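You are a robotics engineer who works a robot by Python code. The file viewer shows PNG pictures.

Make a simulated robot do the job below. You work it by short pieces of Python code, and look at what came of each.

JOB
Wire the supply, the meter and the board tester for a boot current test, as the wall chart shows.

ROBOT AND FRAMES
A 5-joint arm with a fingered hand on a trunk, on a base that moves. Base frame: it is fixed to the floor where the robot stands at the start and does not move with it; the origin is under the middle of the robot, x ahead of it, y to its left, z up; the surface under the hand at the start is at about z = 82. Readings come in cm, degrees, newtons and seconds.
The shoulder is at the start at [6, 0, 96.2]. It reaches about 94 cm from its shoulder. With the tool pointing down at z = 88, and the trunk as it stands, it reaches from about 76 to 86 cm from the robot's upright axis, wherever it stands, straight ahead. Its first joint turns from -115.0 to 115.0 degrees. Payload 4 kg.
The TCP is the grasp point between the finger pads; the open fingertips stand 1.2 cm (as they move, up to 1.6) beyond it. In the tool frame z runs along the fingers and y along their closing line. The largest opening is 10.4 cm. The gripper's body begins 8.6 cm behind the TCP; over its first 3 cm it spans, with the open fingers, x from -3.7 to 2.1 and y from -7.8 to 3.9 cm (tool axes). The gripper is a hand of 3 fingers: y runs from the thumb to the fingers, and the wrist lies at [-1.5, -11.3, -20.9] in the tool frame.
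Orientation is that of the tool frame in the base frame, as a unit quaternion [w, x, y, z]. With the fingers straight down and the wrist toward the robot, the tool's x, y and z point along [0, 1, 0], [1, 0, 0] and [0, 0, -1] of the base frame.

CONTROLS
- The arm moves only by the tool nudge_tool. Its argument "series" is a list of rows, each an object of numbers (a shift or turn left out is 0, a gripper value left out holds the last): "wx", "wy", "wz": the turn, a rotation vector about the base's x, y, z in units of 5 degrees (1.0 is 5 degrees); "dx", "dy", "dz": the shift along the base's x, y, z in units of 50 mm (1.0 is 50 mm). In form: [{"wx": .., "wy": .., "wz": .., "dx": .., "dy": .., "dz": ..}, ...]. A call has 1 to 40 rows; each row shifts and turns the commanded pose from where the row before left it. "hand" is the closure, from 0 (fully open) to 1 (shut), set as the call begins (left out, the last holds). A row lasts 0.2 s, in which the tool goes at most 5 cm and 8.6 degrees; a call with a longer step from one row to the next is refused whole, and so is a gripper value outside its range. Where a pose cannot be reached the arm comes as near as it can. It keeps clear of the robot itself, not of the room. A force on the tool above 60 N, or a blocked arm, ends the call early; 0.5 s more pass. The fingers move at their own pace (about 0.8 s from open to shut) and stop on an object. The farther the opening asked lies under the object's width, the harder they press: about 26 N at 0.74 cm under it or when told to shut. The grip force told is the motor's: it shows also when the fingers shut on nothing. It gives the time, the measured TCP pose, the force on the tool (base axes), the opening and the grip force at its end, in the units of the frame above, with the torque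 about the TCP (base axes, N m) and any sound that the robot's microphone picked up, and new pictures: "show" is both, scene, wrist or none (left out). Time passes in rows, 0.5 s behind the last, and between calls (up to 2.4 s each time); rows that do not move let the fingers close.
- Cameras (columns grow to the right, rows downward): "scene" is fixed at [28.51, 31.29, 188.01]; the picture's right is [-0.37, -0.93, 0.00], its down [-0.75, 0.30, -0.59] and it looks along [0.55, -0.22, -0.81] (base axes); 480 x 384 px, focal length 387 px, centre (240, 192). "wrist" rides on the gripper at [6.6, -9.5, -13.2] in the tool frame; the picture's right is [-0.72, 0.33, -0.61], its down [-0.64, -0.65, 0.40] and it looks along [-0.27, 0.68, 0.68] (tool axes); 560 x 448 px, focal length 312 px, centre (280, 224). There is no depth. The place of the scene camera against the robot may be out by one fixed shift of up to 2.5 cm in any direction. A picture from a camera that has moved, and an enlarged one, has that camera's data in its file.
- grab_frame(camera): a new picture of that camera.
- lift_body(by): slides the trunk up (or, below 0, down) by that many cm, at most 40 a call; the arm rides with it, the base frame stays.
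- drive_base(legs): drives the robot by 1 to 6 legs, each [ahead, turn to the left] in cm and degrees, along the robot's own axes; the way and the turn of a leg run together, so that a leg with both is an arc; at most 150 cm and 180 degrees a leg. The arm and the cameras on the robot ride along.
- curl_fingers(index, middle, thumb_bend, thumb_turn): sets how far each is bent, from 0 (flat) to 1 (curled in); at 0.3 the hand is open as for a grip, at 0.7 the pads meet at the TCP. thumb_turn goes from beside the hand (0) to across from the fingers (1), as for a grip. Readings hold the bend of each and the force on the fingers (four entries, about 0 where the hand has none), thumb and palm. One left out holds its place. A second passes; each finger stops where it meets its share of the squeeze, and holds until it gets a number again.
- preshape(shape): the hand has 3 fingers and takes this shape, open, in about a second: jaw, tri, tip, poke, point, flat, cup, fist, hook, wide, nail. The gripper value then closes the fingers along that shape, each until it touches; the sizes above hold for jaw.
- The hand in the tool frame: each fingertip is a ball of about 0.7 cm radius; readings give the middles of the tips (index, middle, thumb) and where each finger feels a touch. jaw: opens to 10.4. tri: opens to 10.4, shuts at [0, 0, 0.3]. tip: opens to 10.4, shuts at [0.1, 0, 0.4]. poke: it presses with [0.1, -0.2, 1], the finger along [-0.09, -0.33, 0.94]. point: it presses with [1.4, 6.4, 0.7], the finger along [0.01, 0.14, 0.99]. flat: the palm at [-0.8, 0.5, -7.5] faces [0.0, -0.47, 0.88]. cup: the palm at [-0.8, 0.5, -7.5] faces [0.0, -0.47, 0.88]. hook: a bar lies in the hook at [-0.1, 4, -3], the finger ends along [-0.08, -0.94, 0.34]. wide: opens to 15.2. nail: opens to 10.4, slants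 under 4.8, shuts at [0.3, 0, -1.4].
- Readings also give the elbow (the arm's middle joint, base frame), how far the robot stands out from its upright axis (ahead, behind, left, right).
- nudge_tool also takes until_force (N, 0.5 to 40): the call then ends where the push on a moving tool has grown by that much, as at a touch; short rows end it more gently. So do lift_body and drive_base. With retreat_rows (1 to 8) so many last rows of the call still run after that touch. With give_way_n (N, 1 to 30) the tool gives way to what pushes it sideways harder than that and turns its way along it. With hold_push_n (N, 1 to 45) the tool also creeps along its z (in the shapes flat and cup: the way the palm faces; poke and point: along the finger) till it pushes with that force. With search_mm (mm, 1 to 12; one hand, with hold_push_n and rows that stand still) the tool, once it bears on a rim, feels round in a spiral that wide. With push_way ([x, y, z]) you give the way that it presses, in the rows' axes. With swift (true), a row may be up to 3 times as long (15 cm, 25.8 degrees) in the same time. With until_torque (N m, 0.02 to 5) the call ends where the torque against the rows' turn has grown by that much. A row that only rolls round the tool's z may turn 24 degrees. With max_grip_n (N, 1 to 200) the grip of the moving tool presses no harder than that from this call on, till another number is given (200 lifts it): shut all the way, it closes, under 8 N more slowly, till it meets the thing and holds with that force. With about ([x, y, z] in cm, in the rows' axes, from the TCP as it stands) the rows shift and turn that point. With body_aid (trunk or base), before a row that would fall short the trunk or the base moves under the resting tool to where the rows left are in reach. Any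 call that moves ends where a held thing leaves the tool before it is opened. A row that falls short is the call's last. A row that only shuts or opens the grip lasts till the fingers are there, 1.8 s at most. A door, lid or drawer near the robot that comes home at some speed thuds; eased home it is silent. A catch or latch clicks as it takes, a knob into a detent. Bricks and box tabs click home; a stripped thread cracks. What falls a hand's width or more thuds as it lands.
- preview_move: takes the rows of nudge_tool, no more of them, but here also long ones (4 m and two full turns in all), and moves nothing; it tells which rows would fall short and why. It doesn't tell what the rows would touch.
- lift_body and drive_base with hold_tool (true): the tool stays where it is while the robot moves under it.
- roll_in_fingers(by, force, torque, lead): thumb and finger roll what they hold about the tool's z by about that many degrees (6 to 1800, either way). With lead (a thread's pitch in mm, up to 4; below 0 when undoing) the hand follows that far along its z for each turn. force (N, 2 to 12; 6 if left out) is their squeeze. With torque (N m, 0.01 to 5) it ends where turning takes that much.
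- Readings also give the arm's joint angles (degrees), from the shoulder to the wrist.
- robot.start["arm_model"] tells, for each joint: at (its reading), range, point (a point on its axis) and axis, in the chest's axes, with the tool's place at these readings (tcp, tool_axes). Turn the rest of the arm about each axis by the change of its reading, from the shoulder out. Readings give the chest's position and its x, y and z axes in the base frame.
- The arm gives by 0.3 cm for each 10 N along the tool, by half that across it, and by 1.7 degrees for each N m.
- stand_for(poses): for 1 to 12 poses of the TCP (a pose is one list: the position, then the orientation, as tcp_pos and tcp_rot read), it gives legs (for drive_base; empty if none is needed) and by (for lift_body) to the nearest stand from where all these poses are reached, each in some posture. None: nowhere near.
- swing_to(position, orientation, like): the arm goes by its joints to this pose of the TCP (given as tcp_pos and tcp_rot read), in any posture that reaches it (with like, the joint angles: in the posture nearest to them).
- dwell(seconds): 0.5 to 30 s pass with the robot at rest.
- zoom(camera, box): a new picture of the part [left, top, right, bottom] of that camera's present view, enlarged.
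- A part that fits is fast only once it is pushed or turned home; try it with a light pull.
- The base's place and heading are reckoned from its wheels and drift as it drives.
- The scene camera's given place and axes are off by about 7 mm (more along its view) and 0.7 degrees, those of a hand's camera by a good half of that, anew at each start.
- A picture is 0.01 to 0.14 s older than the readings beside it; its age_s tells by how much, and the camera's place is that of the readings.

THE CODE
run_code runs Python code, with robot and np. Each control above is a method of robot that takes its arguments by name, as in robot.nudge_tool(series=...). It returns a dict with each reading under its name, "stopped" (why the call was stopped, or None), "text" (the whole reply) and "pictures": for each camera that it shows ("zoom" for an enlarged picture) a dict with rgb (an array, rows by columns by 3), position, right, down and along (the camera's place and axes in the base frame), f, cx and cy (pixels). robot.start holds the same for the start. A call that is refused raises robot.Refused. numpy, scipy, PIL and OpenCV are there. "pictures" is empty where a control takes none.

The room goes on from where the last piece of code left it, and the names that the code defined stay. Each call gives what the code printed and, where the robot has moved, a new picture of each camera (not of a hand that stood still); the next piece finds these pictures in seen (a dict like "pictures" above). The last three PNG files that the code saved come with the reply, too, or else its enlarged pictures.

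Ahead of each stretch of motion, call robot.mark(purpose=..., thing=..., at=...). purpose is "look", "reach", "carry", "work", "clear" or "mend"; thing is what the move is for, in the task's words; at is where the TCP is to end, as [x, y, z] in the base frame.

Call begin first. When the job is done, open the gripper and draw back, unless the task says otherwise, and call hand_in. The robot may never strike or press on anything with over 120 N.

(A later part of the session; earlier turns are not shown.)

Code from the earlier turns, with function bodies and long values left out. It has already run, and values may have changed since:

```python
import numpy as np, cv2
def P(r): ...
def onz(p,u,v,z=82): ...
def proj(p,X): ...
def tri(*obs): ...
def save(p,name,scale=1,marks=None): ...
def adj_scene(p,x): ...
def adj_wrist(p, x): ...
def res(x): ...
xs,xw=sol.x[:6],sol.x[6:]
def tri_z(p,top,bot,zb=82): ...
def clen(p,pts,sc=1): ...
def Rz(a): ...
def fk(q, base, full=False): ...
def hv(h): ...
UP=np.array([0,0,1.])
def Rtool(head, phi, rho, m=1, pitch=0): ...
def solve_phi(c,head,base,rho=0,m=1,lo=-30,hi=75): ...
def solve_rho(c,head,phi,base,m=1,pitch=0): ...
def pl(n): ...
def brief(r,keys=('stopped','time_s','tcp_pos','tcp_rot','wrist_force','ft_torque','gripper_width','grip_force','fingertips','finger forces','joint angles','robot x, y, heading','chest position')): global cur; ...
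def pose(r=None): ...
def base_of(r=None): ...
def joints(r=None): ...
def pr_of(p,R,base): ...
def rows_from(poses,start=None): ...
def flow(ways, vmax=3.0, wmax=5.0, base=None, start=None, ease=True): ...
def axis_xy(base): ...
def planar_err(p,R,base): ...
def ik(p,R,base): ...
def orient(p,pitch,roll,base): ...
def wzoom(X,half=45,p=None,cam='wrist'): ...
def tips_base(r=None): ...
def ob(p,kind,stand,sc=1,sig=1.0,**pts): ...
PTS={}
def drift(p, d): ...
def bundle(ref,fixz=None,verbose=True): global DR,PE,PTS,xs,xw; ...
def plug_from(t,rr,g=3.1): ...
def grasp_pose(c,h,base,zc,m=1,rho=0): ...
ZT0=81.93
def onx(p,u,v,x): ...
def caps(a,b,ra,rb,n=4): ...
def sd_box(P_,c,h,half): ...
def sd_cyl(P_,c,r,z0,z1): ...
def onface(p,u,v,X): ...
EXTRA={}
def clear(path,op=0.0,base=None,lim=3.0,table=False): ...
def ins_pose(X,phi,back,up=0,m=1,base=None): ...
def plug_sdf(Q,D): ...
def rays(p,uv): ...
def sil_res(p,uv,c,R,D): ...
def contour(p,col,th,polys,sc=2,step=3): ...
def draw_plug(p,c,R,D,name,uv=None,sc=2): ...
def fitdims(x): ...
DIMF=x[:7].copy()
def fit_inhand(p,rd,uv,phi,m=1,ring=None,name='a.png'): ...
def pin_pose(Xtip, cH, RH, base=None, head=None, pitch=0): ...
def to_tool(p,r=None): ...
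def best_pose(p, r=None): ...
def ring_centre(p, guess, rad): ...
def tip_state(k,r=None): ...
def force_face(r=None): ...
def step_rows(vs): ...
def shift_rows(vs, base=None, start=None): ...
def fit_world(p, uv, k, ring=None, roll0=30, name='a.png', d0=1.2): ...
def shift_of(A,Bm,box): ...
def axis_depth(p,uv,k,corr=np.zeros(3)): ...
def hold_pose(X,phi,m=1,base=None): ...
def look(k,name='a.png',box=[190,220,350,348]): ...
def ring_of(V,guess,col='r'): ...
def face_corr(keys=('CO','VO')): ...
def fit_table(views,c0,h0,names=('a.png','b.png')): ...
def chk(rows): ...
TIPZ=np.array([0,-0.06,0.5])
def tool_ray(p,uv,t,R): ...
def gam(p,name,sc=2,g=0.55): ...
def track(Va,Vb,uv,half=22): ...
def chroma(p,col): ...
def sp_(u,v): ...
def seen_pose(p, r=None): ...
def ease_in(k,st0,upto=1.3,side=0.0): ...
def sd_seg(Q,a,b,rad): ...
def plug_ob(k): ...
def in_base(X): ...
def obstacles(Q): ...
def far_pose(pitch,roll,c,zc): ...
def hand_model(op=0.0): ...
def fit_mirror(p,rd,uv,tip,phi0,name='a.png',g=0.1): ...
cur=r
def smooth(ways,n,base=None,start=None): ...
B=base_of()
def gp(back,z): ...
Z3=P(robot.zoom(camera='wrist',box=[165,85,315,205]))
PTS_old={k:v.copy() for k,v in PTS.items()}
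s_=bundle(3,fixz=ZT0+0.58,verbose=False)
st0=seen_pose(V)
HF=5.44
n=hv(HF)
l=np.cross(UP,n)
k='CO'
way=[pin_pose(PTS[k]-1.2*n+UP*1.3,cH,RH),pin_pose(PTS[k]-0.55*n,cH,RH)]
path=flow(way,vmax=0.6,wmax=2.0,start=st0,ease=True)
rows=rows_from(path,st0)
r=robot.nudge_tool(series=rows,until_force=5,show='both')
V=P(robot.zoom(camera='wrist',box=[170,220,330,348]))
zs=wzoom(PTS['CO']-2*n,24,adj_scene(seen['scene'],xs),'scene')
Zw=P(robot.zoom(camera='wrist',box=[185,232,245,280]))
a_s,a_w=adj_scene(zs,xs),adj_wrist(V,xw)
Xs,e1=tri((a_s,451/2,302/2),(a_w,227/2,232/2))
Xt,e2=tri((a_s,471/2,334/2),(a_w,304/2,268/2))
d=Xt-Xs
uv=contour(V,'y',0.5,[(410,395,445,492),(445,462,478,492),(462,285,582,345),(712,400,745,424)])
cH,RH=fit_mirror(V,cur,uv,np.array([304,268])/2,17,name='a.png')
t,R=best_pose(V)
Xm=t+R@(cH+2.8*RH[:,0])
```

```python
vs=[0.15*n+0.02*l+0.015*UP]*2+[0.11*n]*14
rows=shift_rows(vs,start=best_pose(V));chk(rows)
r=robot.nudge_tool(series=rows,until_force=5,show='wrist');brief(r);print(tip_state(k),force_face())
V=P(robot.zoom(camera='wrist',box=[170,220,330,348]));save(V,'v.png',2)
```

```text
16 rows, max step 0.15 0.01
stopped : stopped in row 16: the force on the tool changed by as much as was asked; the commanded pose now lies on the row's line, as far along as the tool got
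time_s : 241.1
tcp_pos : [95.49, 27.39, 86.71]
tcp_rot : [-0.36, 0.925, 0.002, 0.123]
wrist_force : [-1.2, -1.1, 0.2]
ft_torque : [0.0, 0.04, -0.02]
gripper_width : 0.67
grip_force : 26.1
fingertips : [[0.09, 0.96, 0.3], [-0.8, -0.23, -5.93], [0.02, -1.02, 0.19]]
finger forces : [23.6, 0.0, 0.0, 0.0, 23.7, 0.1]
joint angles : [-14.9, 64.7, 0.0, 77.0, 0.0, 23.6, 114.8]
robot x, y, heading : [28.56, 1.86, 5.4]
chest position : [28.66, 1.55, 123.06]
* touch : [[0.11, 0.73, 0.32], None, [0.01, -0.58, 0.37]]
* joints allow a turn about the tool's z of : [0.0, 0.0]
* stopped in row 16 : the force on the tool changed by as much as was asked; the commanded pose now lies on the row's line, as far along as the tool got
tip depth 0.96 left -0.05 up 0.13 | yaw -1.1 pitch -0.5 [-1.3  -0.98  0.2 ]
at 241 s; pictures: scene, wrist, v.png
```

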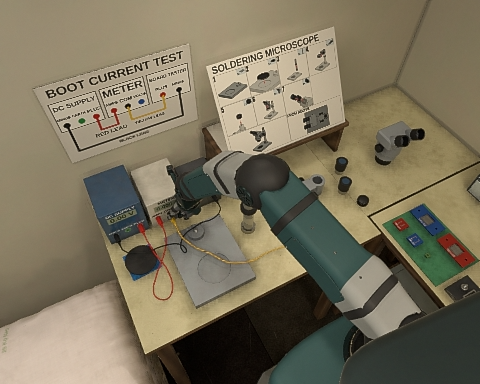

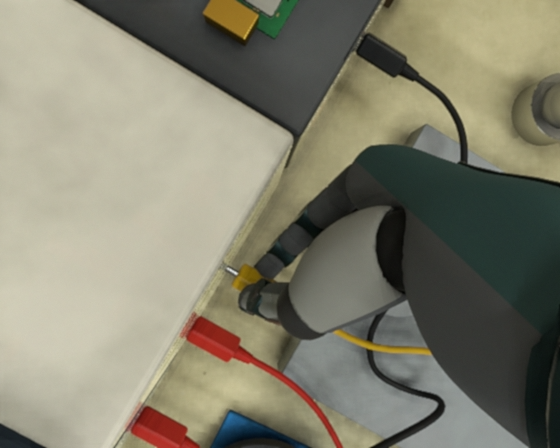

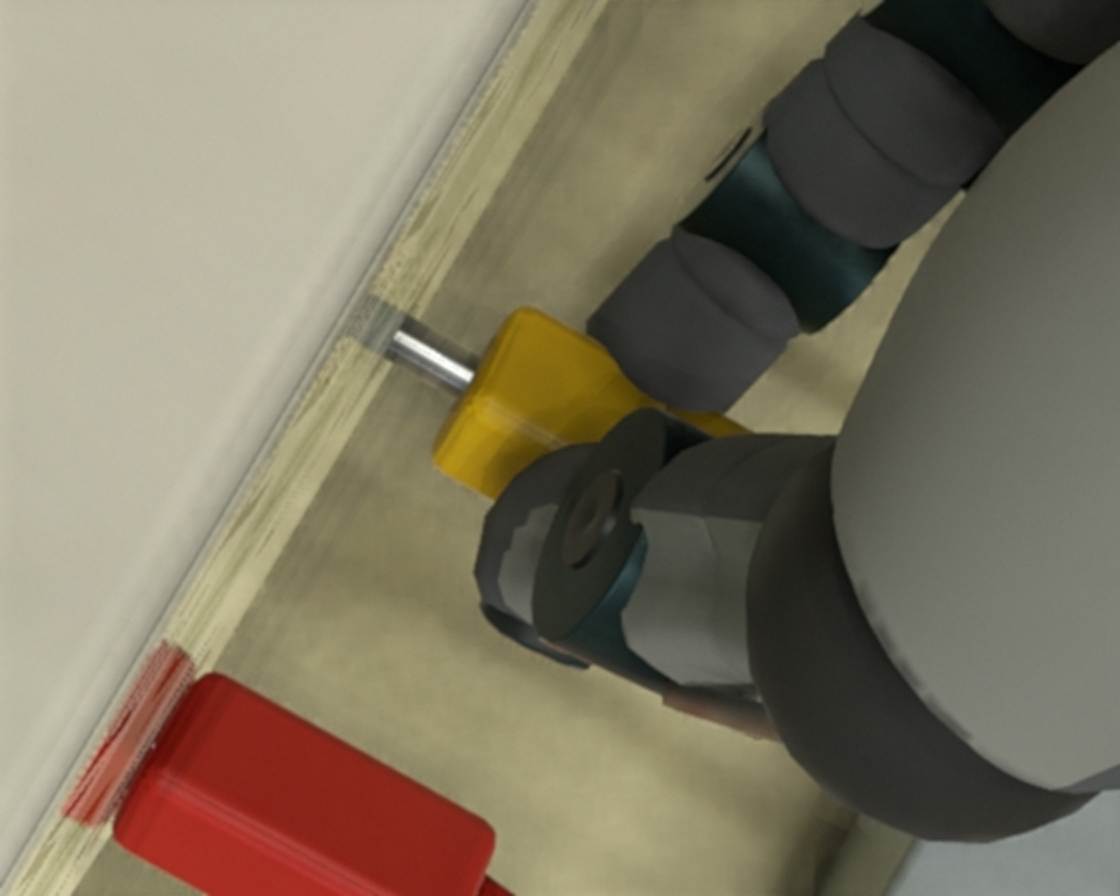

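```python
robot.mark(purpose='work',thing='press the yellow plug home in meter COM',at=(pose()[0]+0.7*n).round(1).tolist())
r=robot.nudge_tool(series=[dict()]*8,hold_push_n=20,push_way=[float(v) for v in n],show='both');brief(r);print(tip_state(k),force_face())
V=P(robot.zoom(camera='wrist',box=[170,220,330,348]));save(V,'v.png',2)
zs=wzoom(PTS['CO']-2*n,24,adj_scene(seen['scene'],xs),'scene');save(zs,'zs.png',2)
```

```text
stopped : None
time_s : 243.0
tcp_pos : [96.33, 27.46, 86.65]
tcp_rot : [-0.359, 0.926, 0.001, 0.121]
wrist_force : [-12.0, -2.5, 1.7]
ft_torque : [0.01, 0.09, 0.0]
gripper_width : 0.67
grip_force : 26.3
fingertips : [[0.09, 0.96, 0.3], [-0.8, -0.23, -5.93], [-0.16, -0.97, 0.23]]
finger forces : [23.8, 0.0, 0.0, 0.1, 24.7, 0.0]
joint angles : [-14.7, 66.2, 0.0, 73.6, 0.0, 26.1, 114.5]
robot x, y, heading : [28.57, 1.86, 5.4]
chest position : [28.49, 1.46, 122.98]
* mean force : [-11.2, -2.57, 1.17]
* touch : [[0.16, 0.73, 0.28], None, [-0.14, -0.51, 0.13]]
* joints allow a turn about the tool's z of : [0.0, 0.0]
* heard : snap
tip depth 1.80 left -0.06 up 0.06 | yaw -1.1 pitch -0.8 [-11.39  -1.5    1.17]
at 243 s; pictures: scene, wrist, v.png, zs.png
```

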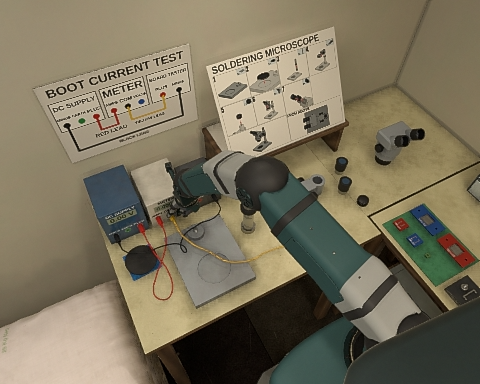

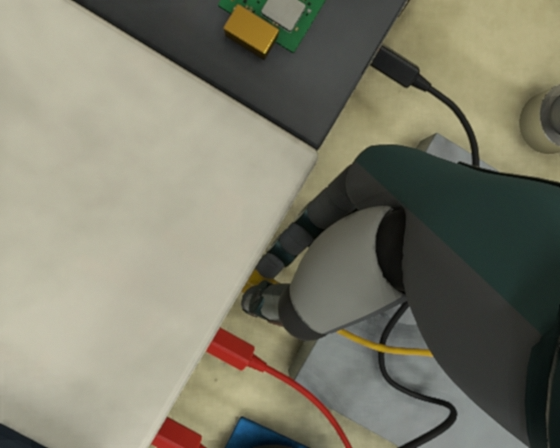

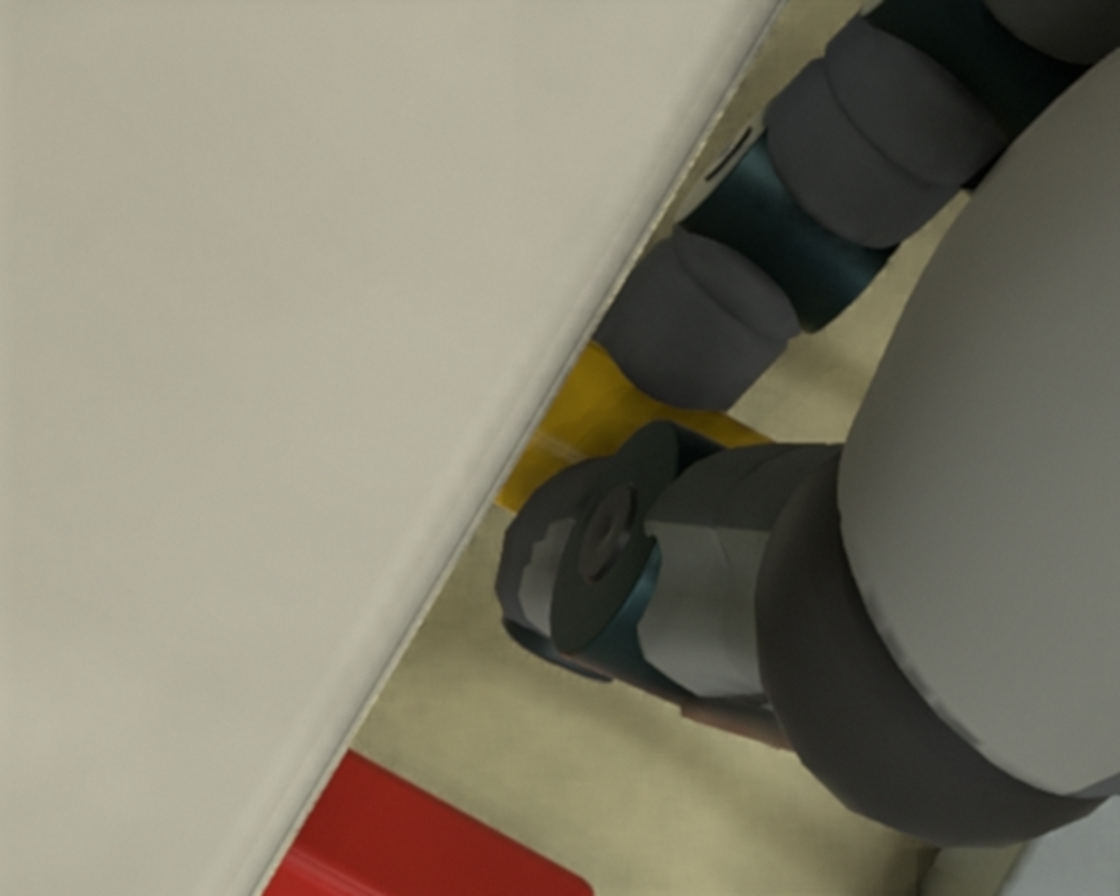

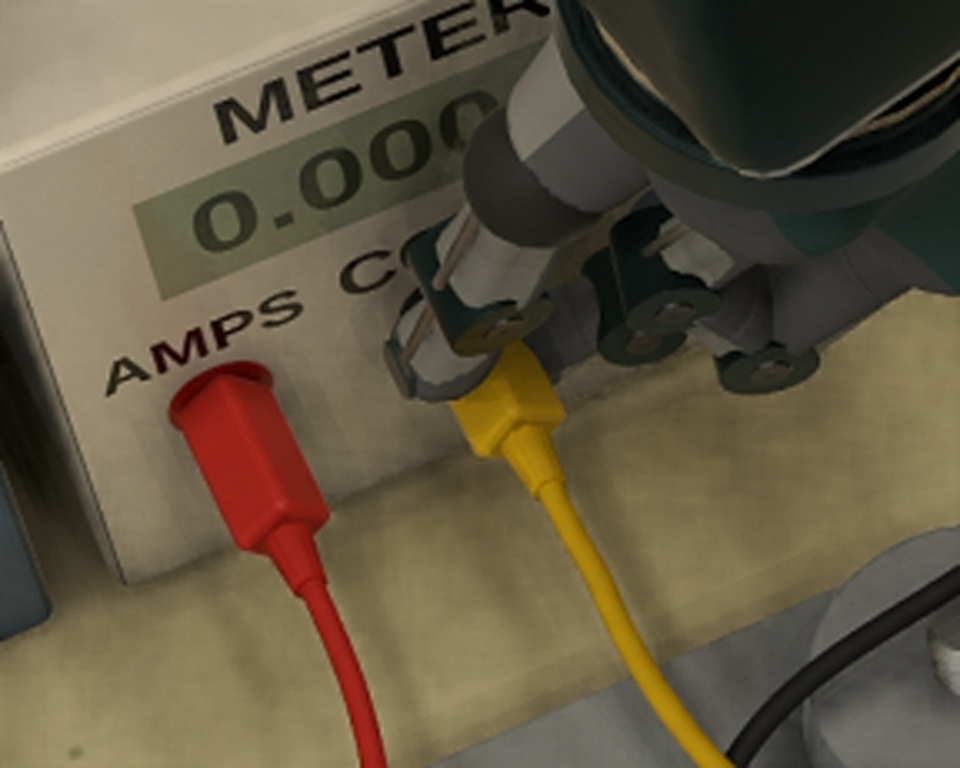

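```python
robot.mark(purpose='work',thing='light pull on the yellow plug in COM',at=(pose()[0]-0.35*n).round(1).tolist())
rows=shift_rows([-0.3*n,-0.3*n,-0.2*n,-0.12*n])+[dict(),dict()]
r=robot.nudge_tool(series=rows);brief(r);print(tip_state(k),force_face())
zs=wzoom(PTS['CO']-2*n,24,adj_scene(seen['scene'],xs),'scene');save(zs,'zs.png',2)
```

```text
stopped : None
time_s : 244.3
tcp_pos : [96.17, 27.58, 86.65]
tcp_rot : [-0.361, 0.924, 0.002, 0.125]
wrist_force : [1.9, 1.0, 1.7]
ft_torque : [-0.03, -0.05, 0.05]
gripper_width : 0.67
grip_force : 25.8
fingertips : [[0.09, 0.96, 0.3], [-0.8, -0.23, -5.93], [0.04, -1.01, 0.18]]
finger forces : [23.3, 0.0, 0.0, 0.0, 25.5, 0.0]
joint angles : [-14.8, 65.5, 0.0, 75.2, 0.0, 24.5, 114.5]
robot x, y, heading : [28.57, 1.86, 5.4]
chest position : [28.73, 1.57, 123.03]
* mean force : [1.36, 0.73, 2.24]
* touch : [[0.17, 0.69, 0.33], None, [0.02, -0.55, 0.36]]
* joints allow a turn about the tool's z of : [0.0, 0.0]
tip depth 1.66 left 0.08 up 0.09 | yaw -1.1 pitch -0.3 [1.42 0.6  2.24]
at 244 s; pictures: scene, wrist, zs.png
```

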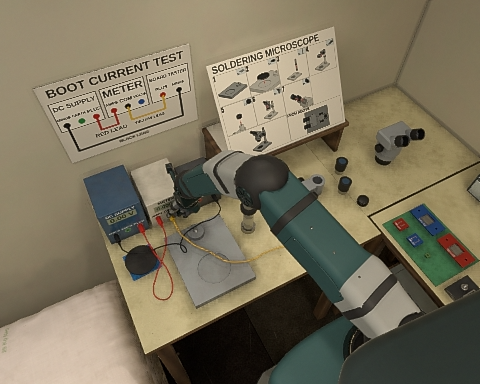

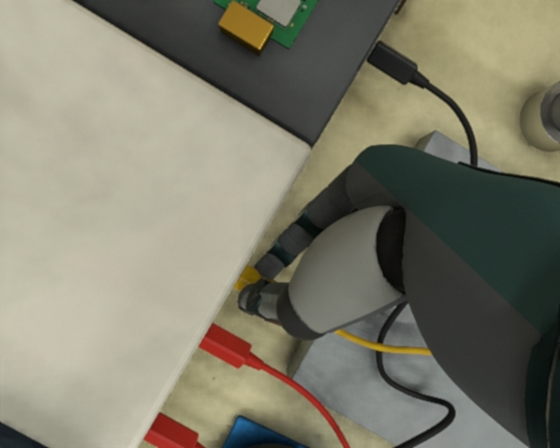

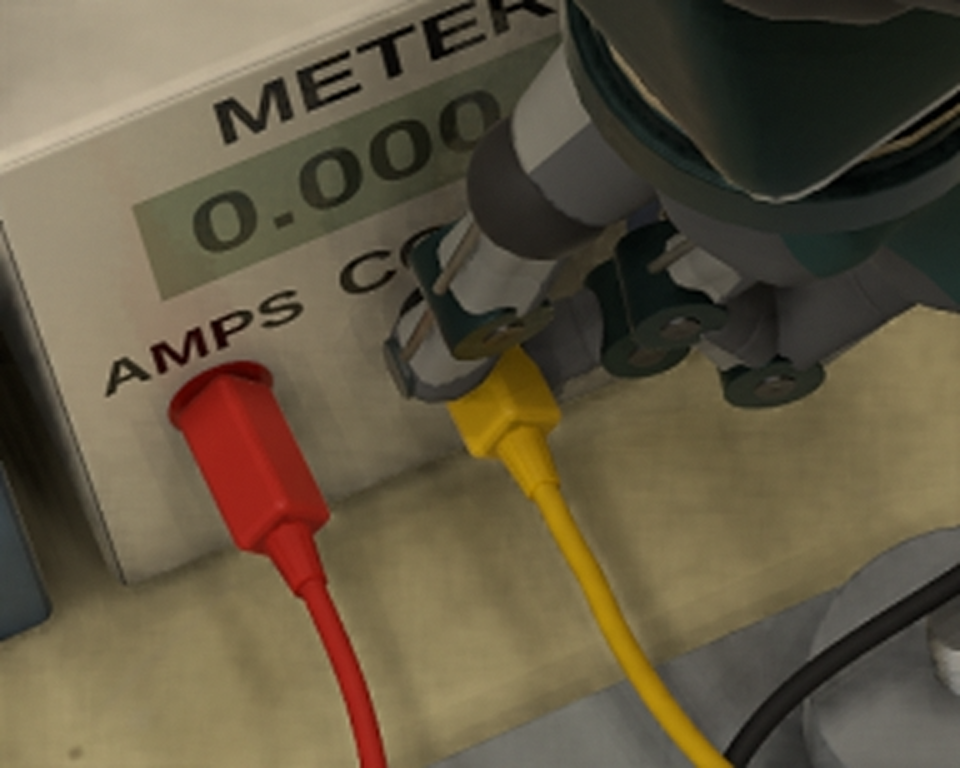

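```python
zs=P(robot.zoom(camera='scene',box=[170,190,330,318]));save(zs,'zs.png',2)
print(EXTRA.keys())
```

```text
dict_keys(['plugAM', 'plugTM', 'head', 'oculars', 'walls'])
at 244 s; pictures: zs.png
```

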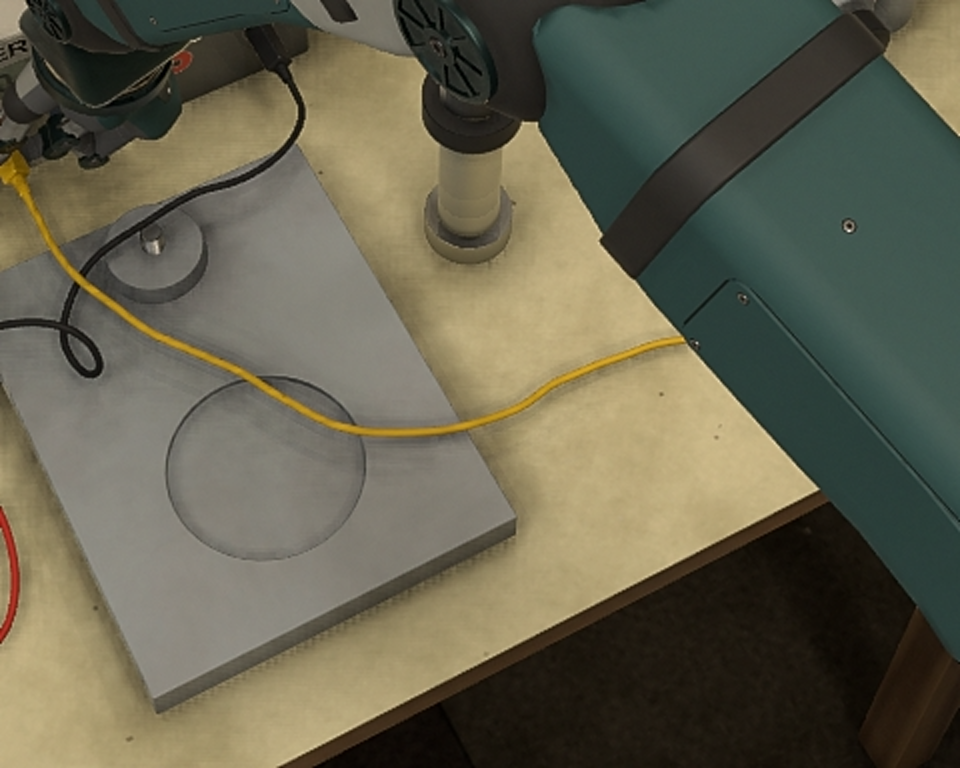

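```python
a_s=adj_scene(zs,xs)
pp=[(23,195,86),(55,252,86.2),(80,280,86),(150,333,85),(230,367,84.4),(330,422,84.4),(390,433,84.4),(465,426,84.3),(520,407,83.2),(560,380,82.2),(640,349,82.1),(684,340,82.1)]
Q=np.array([onz(a_s,u/2,v/2,z) for u,v,z in pp]);print(Q.round(1),np.linalg.norm(np.diff(Q,axis=0),axis=1).sum())
EXTRA['plugCO']=plug_ob('CO')
for c in [(74,-12),(73,-14)]:
  for h in (-120,-110,-100,-90,-80,-70,-60):
    try:
        p,R,phi=grasp_pose(np.array(c,float),h,B,ZT0+0.85,m=1);q,e=ik(p,R,B);print(c,h,round(phi,1),q.round(1),e,clear([(p,R)],op=0.7,lim=4))
    except Exception as ex: print('  ',h,'x',ex)
for phi in (10,15,20,25,30,35):
    p,R=ins_pose(PTS['TP'],phi,0,m=1,base=B);print(phi,p.round(1),ik(p,R,B),'rho',np.degrees(np.arcsin(-R[2,1])).round(1),clear([(p,R)],table=True),clear([ins_pose(PTS['TP'],phi,2.2,m=1,base=B)],table=True))
```

```text
[[93.9 27.8 86. ]
 [90.  27.2 86.2]
 [88.1 26.5 86. ]
 [84.5 24.2 85. ]
 [81.5 21.  84.4]
 [76.9 17.5 84.4]
 [75.3 15.  84.4]
 [74.3 11.5 84.3]
 [74.7  8.4 83.2]
 [75.8  5.7 82.2]
 [75.9  1.2 82.1]
 [75.5 -1.1 82.1]] 40.471119354609854
(74, -12) -120 -5.6 [ 28.1  54.7 130.9 -43.    9.2] 0.001 {}
(74, -12) -110 1.2 [ 27.1  54.2 130.5 -41.7  -2.1] 0.001 {}
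(74, -12) -100 8.1 [ 26.   54.3 130.6 -42.6 -13.3] 0.001 {}
(74, -12) -90 15.4 [ 24.9  55.  131.3 -45.9 -24.6] 0.001 {}
(74, -12) -80 23.9 [ 23.7  56.7 132.6 -52.3 -36.4] 0.001 {}
(74, -12) -70 34.7 [ 22.6  60.5 133.9 -63.4 -49. ] 0.001 {}
(74, -12) -60 51.0 [ 21.3  69.4 133.8 -82.9 -64. ] 0.001 {}
(73, -14) -120 -3.5 [ 30.9  54.5 131.1 -42.7   5.7] 0.001 {}
(73, -14) -110 3.3 [ 29.8  54.2 130.8 -42.1  -5.5] 0.001 {}
(73, -14) -100 10.2 [ 28.7  54.4 131.1 -43.7 -16.7] 0.001 {}
(73, -14) -90 17.8 [ 27.6  55.3 132.  -47.9 -28.1] 0.001 {}
(73, -14) -80 26.9 [ 26.4  57.6 133.3 -55.5 -40.1] 0.001 {}
(73, -14) -70 38.9 [ 25.2  62.5 134.5 -68.5 -53.2] 0.001 {}
(73, -14) -60 58.5 [ 24.   74.4 132.6 -92.3 -69.7] 0.001 {}
10 [96.8 18.  86.5] (array([-11.85,  71.22,  59.62,  41.03, -84.06]), 0.009) rho 35.8 {'meter': (0.3, 'palm', 0), 'tester': (0.5, 'middle', 0), 'plugTM': (2.4, 'thumb', 0), 'bench': (2.9, 'index', 0)} {'meter': (2.5, 'palm', 0), 'tester': (2.7, 'middle', 0), 'plate': (2.1, 'index', 0), 'plugTM': (2.8, 'thumb', 0), 'bench': (2.9, 'index', 0)}
15 [96.8 18.  86.5] (array([-11.94,  68.22,  66.52,  33.08, -86.94]), 0.013) rho 35.5 {'meter': (0.8, 'middle', 0), 'tester': (0.8, 'middle', 0), 'plugTM': (2.4, 'thumb', 0), 'bench': (2.9, 'index', 0)} {'plate': (1.9, 'index', 0), 'plugTM': (2.8, 'thumb', 0), 'bench': (2.9, 'index', 0)}
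20 [96.7 18.  86.5] (array([-12.01,  65.86,  72.47,  25.48, -89.85]), 0.017) rho 35.3 {'meter': (1.1, 'middle', 0), 'tester': (1.0, 'thumb', 0), 'plugTM': (2.4, 'thumb', 0), 'bench': (2.9, 'index', 0)} {'plate': (1.6, 'index', 0), 'plugTM': (2.8, 'thumb', 0), 'bench': (2.9, 'index', 0)}
25 [96.7 18.  86.5] (array([-12.08,  64.04,  77.67,  18.13, -92.84]), 0.02) rho 35.4 {'meter': (1.4, 'middle', 0), 'tester': (1.0, 'thumb', 0), 'plate': (2.8, 'index', 0), 'plugTM': (2.4, 'thumb', 0), 'bench': (2.9, 'index', 0)} {'plate': (1.4, 'index', 0), 'plugTM': (2.8, 'thumb', 0), 'bench': (2.9, 'index', 0)}
30 [96.6 17.9 86.5] (array([-12.13,  62.71,  82.23,  10.98, -95.93]), 0.024) rho 35.8 {'meter': (1.7, 'middle', 0), 'tester': (1.0, 'thumb', 0), 'plate': (2.4, 'index', 0), 'plugTM': (2.4, 'thumb', 0), 'bench': (2.9, 'index', 0)} {'plate': (1.1, 'index', 0), 'plugTM': (2.7, 'thumb', 0), 'bench': (2.9, 'index', 0)}
35 [96.6 17.9 86.4] (array([-12.18,  61.84,  86.22,   4.04, -99.16]), 0.027) rho 36.4 {'meter': (2.1, 'middle', 0), 'tester': (1.0, 'thumb', 0), 'plate': (1.9, 'index', 0), 'plugTM': (2.4, 'thumb', 0), 'bench': (2.8, 'index', 0)} {'plate': (0.7, 'index', 0), 'plugTM': (2.8, 'thumb', 0), 'bench': (2.9, 'index', 0)}
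at 244 s; pictures: none, as the robot has not moved
```

```python
p0,R0=pose();pr0=pr_of(p0,R0,B)
ret=[(p0,R0),(p0,R0)]+[(q,orient(q,*pr0,B)) for q in [p0+f*(-3.2*R0[:,2]+0.8*UP) for f in (0.12,0.35,0.65,1.0)]]
hv1=grasp_pose(np.array([74.2,-9.0]),-92,B,ZT0+8.5,m=1)[:2];prh=pr_of(*hv1,B);print(pr0,prh,ret[-1][0])
path=flow([((90.5,24.5,93.5),(pr0[0]-3,pr0[1]-10)),((80,20,97),(150,65)),((73.8,8,96.5),(142,20)),((73.8,-3,94),(140.5,prh[1]+8)),hv1],vmax=3.2,wmax=7,start=ret[-1],ease=False)
allp=ret+path
rows=rows_from(allp);chk(rows);print(clear(ret,op=0.6,table=True));print(clear(path,op=0.6,lim=5,table=True))
for p,R in allp[1::3]+allp[-1:]: print(p.round(1),ik(p,R,B)[0].round(1))
print(robot.preview_move(series=rows)['text'])
```

```text
(np.float64(165.18701911127522), np.float64(114.61822716694137)) (np.float64(141.65494831143263), np.float64(-17.73831010841947)) [95.44 25.44 89.72]
27 rows, max step 3.46 6.97
{'meter': (0.7, 'thumb', 1), 'tester': (1.8, 'palm', 1), 'plate': (2.8, 'middle', 1), 'plugAM': (1.3, 'thumb', 0), 'plugCO': (-0.2, 'index', 0), 'bench': (2.6, 'index', 1)}
{'post': (4.0, 'palm', 9), 'meter': (4.2, 'index', 0), 'tester': (4.8, 'index', 0), 'plate': (4.7, 'index', 0), 'plugCO': (4.5, 'index', 0)}
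[96.2 27.6 86.6] [-14.8  65.5  75.3  24.4 114.6]
[95.7 26.2 88.6] [-13.8  61.6  79.5  24.1 114.6]
[90.5 24.5 93.5] [-13.5  48.6  97.9  15.7 104.6]
[84.6 22.6 96. ] [-13.   38.8 115.2   2.   85.5]
[80. 20. 97.] [-11.5  32.7 127.7 -10.5  64.9]
[76.2 15.4 96.9] [ -7.6  29.2 137.9 -21.6  44.6]
[73.9  9.3 96.6] [ -0.8  27.5 144.8 -29.9  24. ]
[73.8  2.1 95.5] [  7.9  29.2 145.3 -33.6   2.1]
[74.  -6.1 92.6] [ 18.1  35.6 141.6 -36.3 -14.5]
[74.3 -8.9 90.9] [ 21.6  39.1 138.5 -36.  -17.7]
every row is in reach
fingertips at the last pose, as now bent (base frame): [[75.1, -9.0, 90.5], [73.9, -8.7, 96.9], [73.1, -9.0, 90.7]]
at 244 s; pictures: scene, wrist
```

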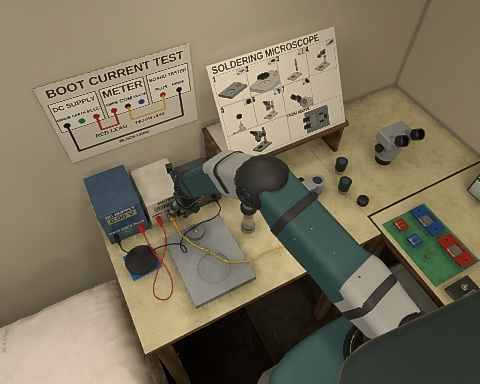

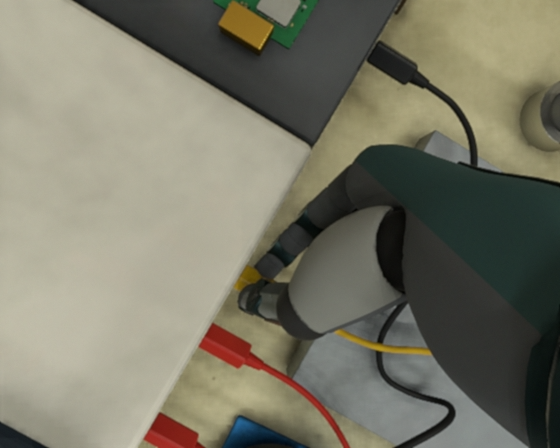

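```python
ret=[(p0,R0),(p0,R0)]+[(q,orient(q,*pr0,B)) for q in [p0-3.2*f*R0[:,2]+0.8*f**3*UP for f in (0.12,0.35,0.65,1.0)]]
path=flow([((90.5,24.5,93.5),(pr0[0]-3,pr0[1]-10)),((80,20,97),(150,65)),((74.1,8,96.5),(142,20)),((74.1,-3,94),(141,prh[1]+8)),hv1],vmax=3.2,wmax=7,start=ret[-1],ease=False)
rows=rows_from(ret);print(clear(ret[2:],op=0.6))
robot.mark(purpose='clear',thing='yellow plug in meter COM',at=ret[-1][0].round(1).tolist())
r=robot.nudge_tool(series=rows,hand=0.795);brief(r,('stopped','tcp_pos','wrist_force','gripper_width'))
assert r['stopped'] is None
rows=rows_from(path,ret[-1]);chk(rows)
robot.mark(purpose='reach',thing='free yellow plug',at=hv1[0].round(1).tolist())
r=robot.nudge_tool(series=rows,hand=0.74,show='both');brief(r)
save(r['pictures']['scene'],'s.png',2);save(r['pictures']['wrist'],'w.png',2)
```

```text
{'meter': (0.8, 'index', 0), 'tester': (1.9, 'index', 0), 'plate': (2.8, 'middle', 0), 'plugAM': (1.7, 'thumb', 0), 'plugCO': (-0.1, 'index', 0)}
stopped : None
tcp_pos : [95.21, 25.41, 89.63]
wrist_force : [-0.1, 0.3, -0.2]
gripper_width : 2.34
* joints allow a turn about the tool's z of : [0.0, 0.0]
21 rows, max step 3.45 6.96
stopped : None
time_s : 251.4
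tcp_pos : [74.08, -8.89, 90.85]
tcp_rot : [0.066, 0.715, 0.692, -0.068]
wrist_force : [-0.4, 0.1, 0.3]
ft_torque : [-0.03, 0.03, 0.0]
gripper_width : 2.65
grip_force : 0.0
fingertips : [[0.0, 2.01, 0.39], [-0.87, -0.32, -4.68], [0.04, -2.09, 0.29]]
finger forces : [0.0, 0.0, 0.1, 0.1, 0.1, 0.0]
joint angles : [21.4, 39.4, 0.0, 138.9, 0.0, -36.7, -17.7]
robot x, y, heading : [28.56, 1.86, 5.4]
chest position : [28.71, 1.57, 123.03]
* joints allow a turn about the tool's z of : [0.0, 0.0]
at 251 s; pictures: scene, wrist, s.png, w.png
```

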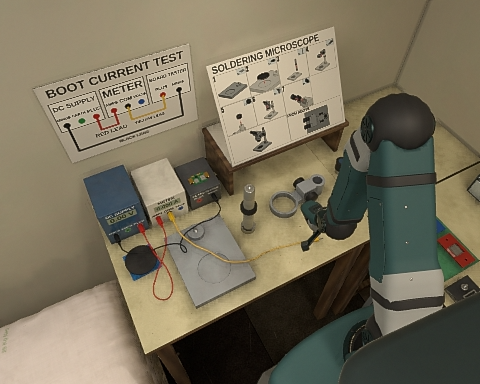

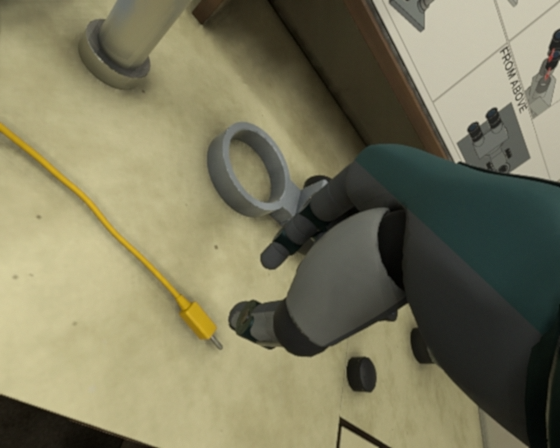

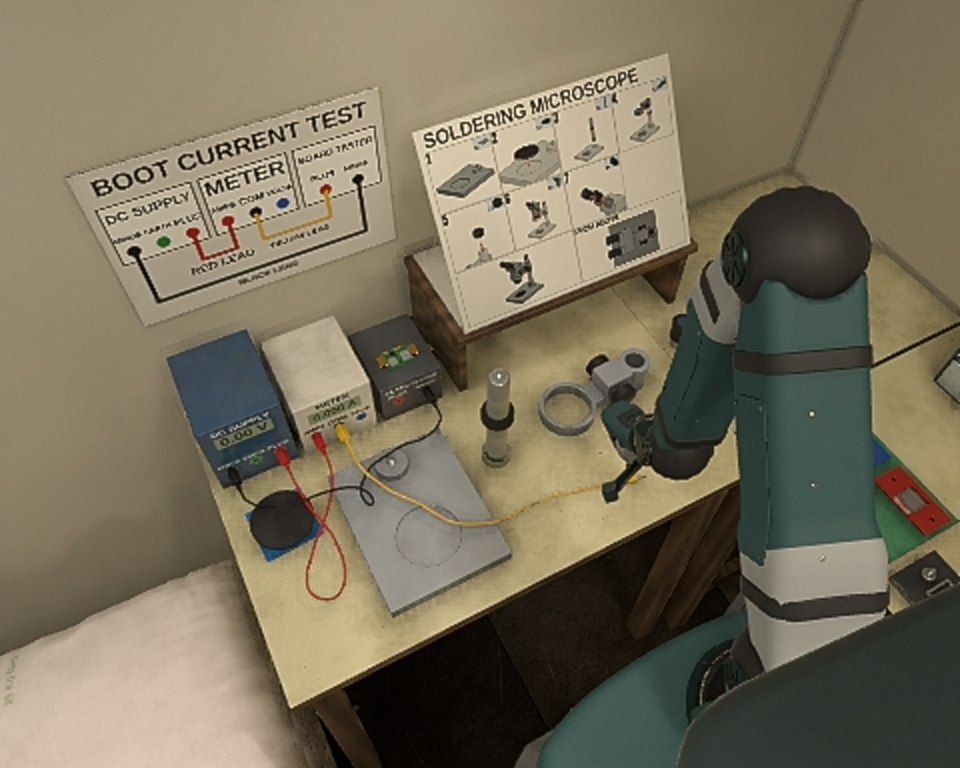

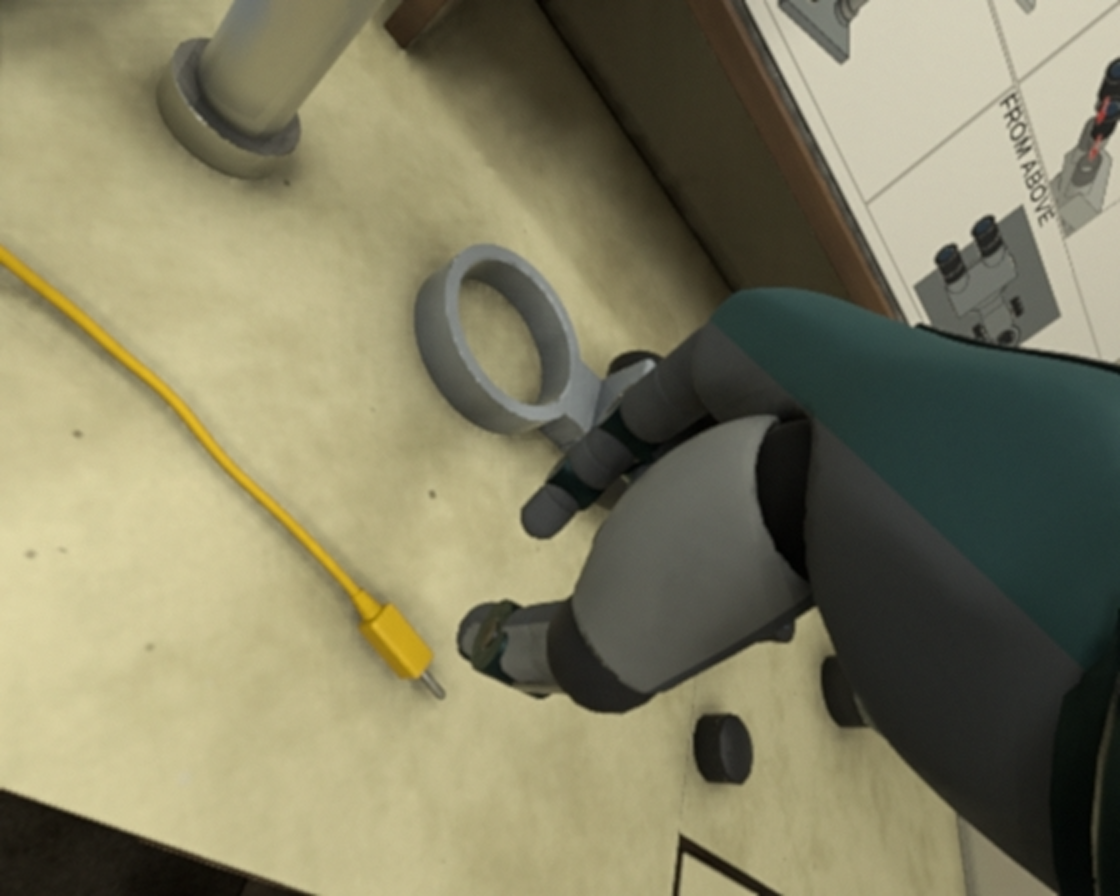

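```python
V=P(robot.zoom(camera='wrist',box=[155,285,245,357]));save(V,'v.png',2)
zs=P(robot.zoom(camera='scene',box=[292,220,342,260]));save(zs,'zs.png',2)
```

```text
at 251 s; pictures: v.png, zs.png
```

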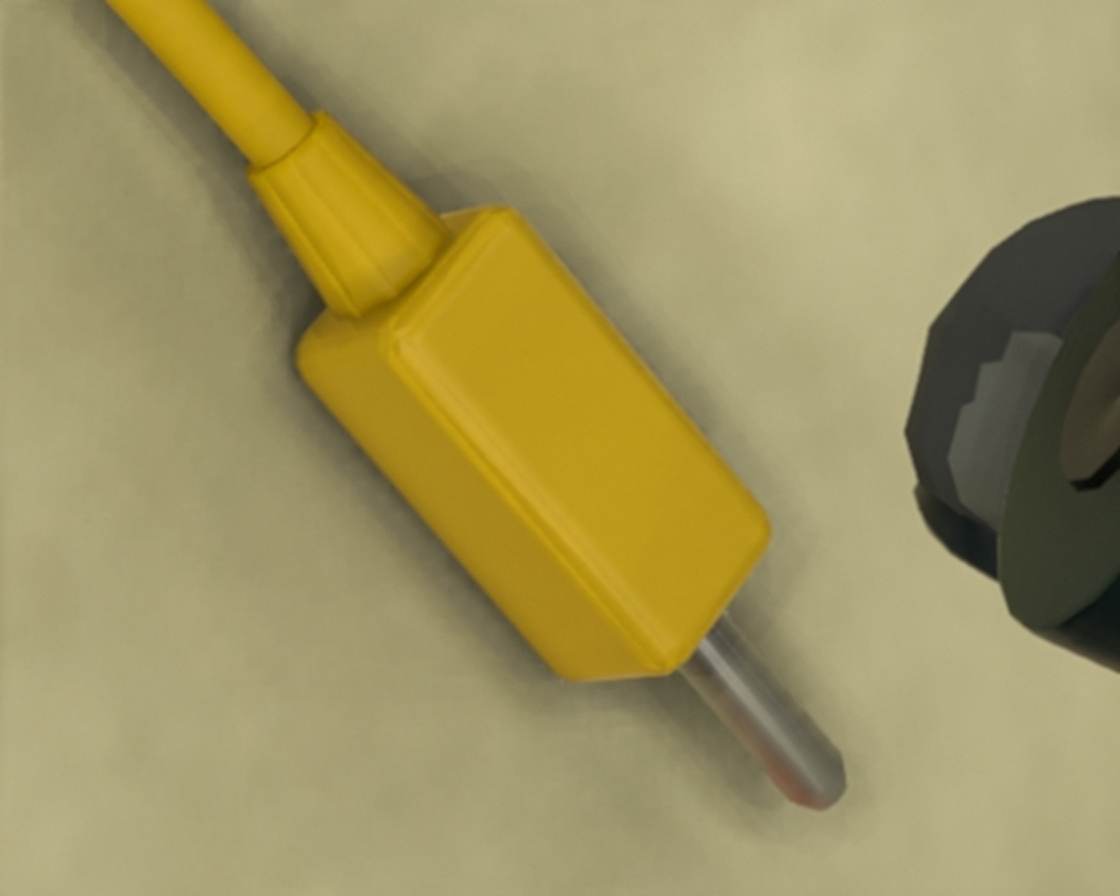

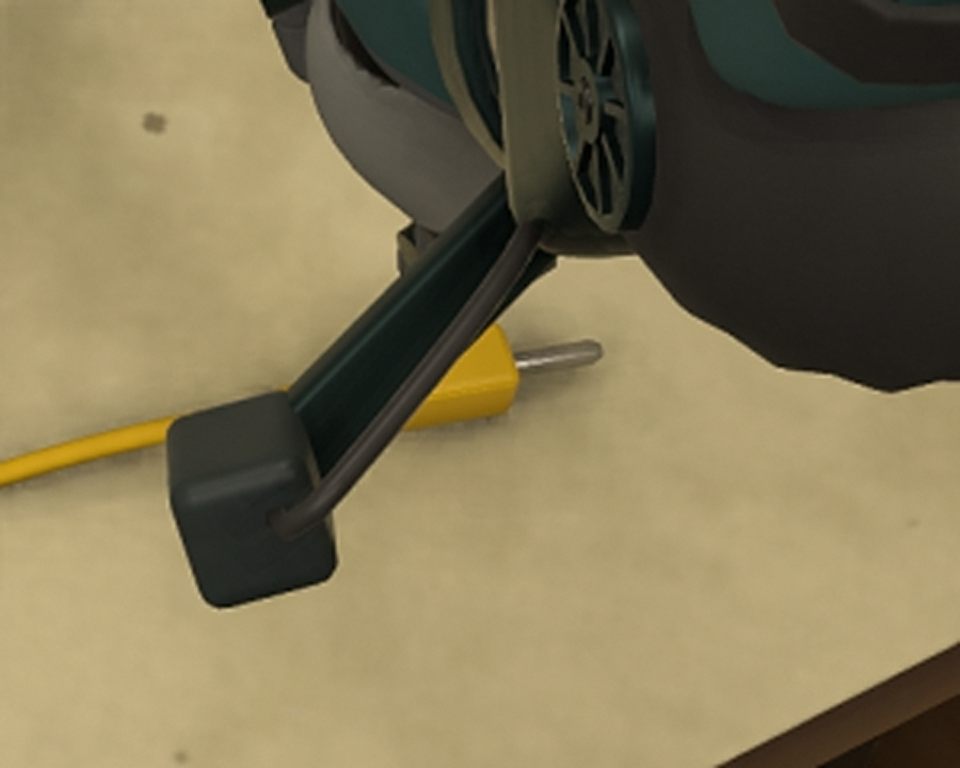

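```python
a_w=adj_wrist(V,xw);a_s=adj_scene(zs,xs)
print(tri((a_w,812/2,775/2),(a_s,591/2,352/2)))
t_=onz(a_w,812/2,775/2,ZT0+0.58);r_=onz(a_w,287/2,145/2,ZT0+0.58);c0,h0=plug_from(t_,r_,2.8);print(t_,r_,c0,h0)
uv=contour(V,'y',0.55,[(200,170,900,700),(325,110,460,230)])
c1,h1=fit_table([(a_w,uv,0.03)],c0,h0)
for h in (h1,h1+10,h1+20,h1+25):
    p,R,phi=grasp_pose(c1-0.3*hv(h1),h,B,ZT0+0.85,m=1);print(round(h,1),round(phi,1),p.round(2),ik(p,R,B))
```

```text
(array([ 73.24, -13.27,  82.51]), array([0.16, 0.16]))
[ 73.07 -13.22  82.51] [74.09 -8.19 82.51] [ 73.62 -10.52  82.51] -101.46564395188526
[  73.66  -10.56   82.41 -101.18] rms 0.91
-101.2 5.8 [ 73.79 -10.23  83.28] (array([ 24.27,  54.16, 131.84, -43.38,  -9.56]), 0.001)
-91.2 12.9 [ 73.78 -10.16  83.27] (array([ 23.13,  54.64, 132.35, -45.86, -20.81]), 0.001)
-81.2 20.9 [ 73.75 -10.09  83.25] (array([ 21.96,  56.02, 133.39, -51.14, -32.38]), 0.001)
-76.2 25.5 [ 73.73 -10.05  83.23] (array([ 21.37,  57.25, 134.05, -55.16, -38.38]), 0.001)
at 251 s; pictures: a.png
```

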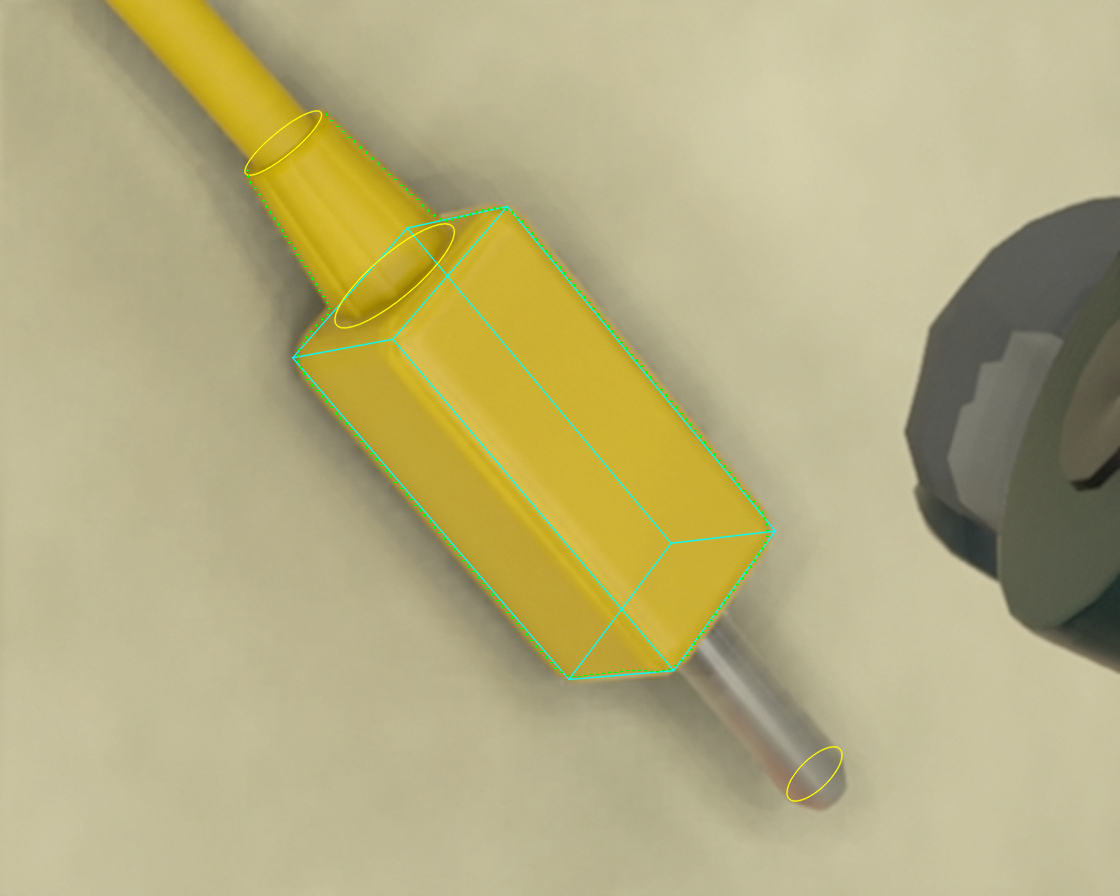

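```python
B=base_of();cg=c1-0.3*hv(h1);ZC=ZT0+0.82
g0=grasp_pose(cg,h1,B,ZC,m=1)[:2];g1=grasp_pose(cg,h1,B,ZC+2.5,m=1)[:2]
st=best_pose(V)
path=flow([g1,g0],vmax=1.0,wmax=3,start=st);rows=rows_from(path,st);chk(rows)
robot.mark(purpose='reach',thing='free yellow plug',at=g0[0].round(1).tolist())
r=robot.nudge_tool(series=rows,until_force=4,show='wrist');brief(r)
V=P(robot.zoom(camera='wrist',box=[190,225,330,337]));save(V,'v.png',2)
```

```text
10 rows, max step 0.94 2.26
stopped : None
time_s : 254.9
tcp_pos : [73.76, -10.44, 83.26]
tcp_rot : [0.033, 0.771, 0.635, -0.042]
wrist_force : [0.4, -0.3, 1.2]
ft_torque : [0.01, 0.01, -0.03]
gripper_width : 2.66
grip_force : 0.0
fingertips : [[0.0, 2.01, 0.39], [-0.87, -0.32, -4.68], [0.04, -2.09, 0.29]]
finger forces : [0.7, 0.0, 0.1, 0.0, 0.0, 0.0]
joint angles : [24.4, 54.2, 0.0, 131.5, 0.0, -43.1, -9.9]
robot x, y, heading : [28.56, 1.86, 5.4]
chest position : [28.72, 1.55, 123.03]
* touch : [[0.26, 2.18, 1.23], None, None]
* joints allow a turn about the tool's z of : [0.0, 0.0]
at 255 s; pictures: scene, wrist, v.png
```

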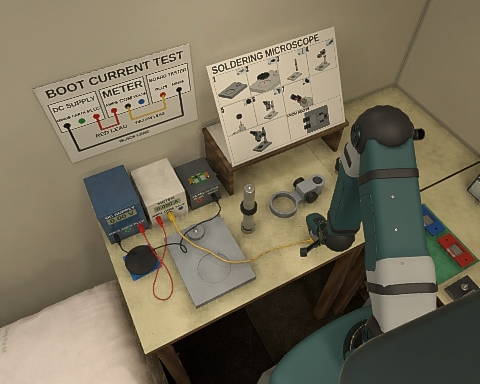

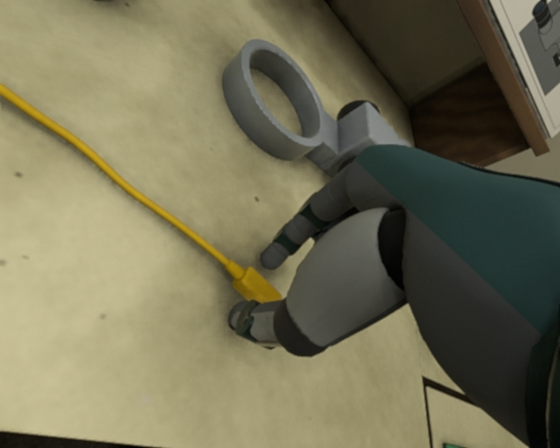

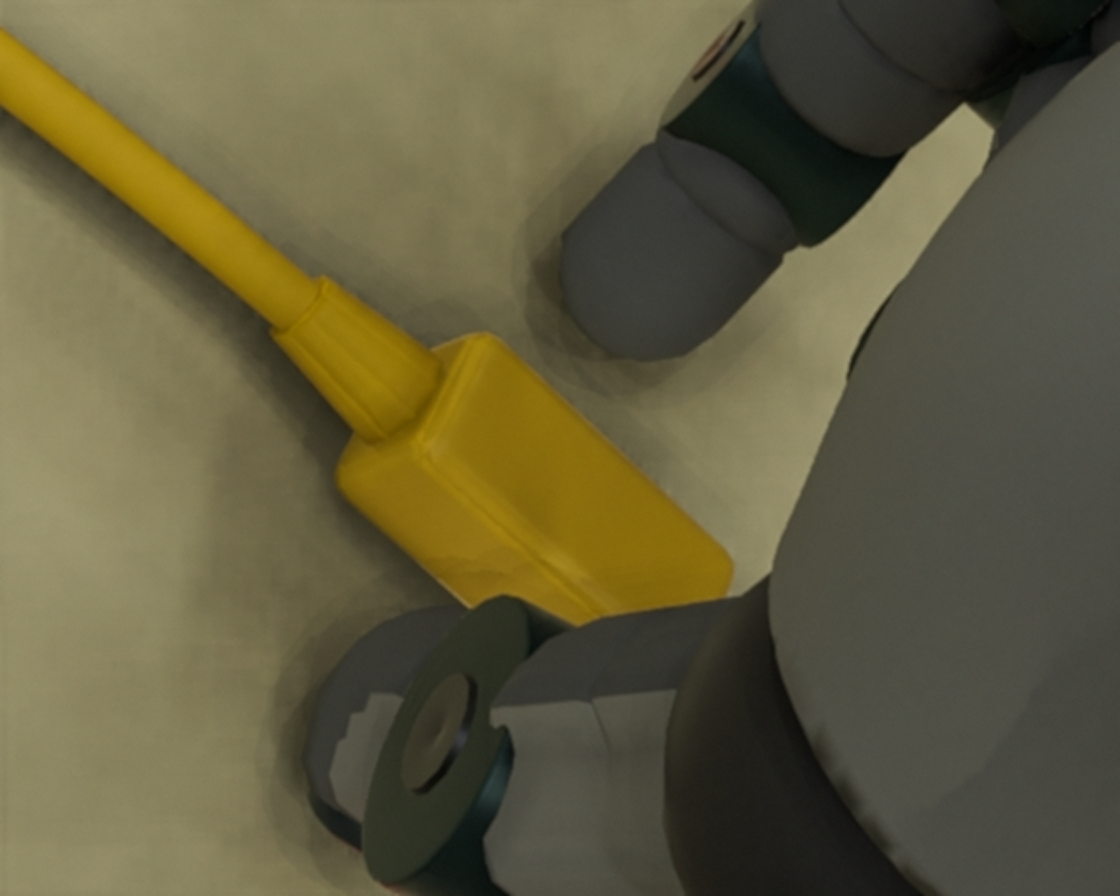

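```python
uv=contour(V,'y',0.55,[(330,445,465,598),(435,325,745,590),(330,280,432,350),(275,338,356,432)])
c2,h2=fit_table([(adj_wrist(V,xw),uv,0.03)],c1,h1)
t,R=best_pose(V);pin=t+R@TIPZ;d=pin-c2;print('pinch along',d@hv(h2),'side',d@np.cross(UP,hv(h2)),'up',d[2],'hand heading',np.degrees(np.arctan2(R[1,1],R[0,1]))-90)
```

```text
[  73.75  -10.65   82.42 -101.45] rms 0.47
pinch along -0.12475137054958581 side 0.01030843305742622 up 0.31896784065857275 hand heading -101.03208577850845
at 255 s; pictures: a.png
```

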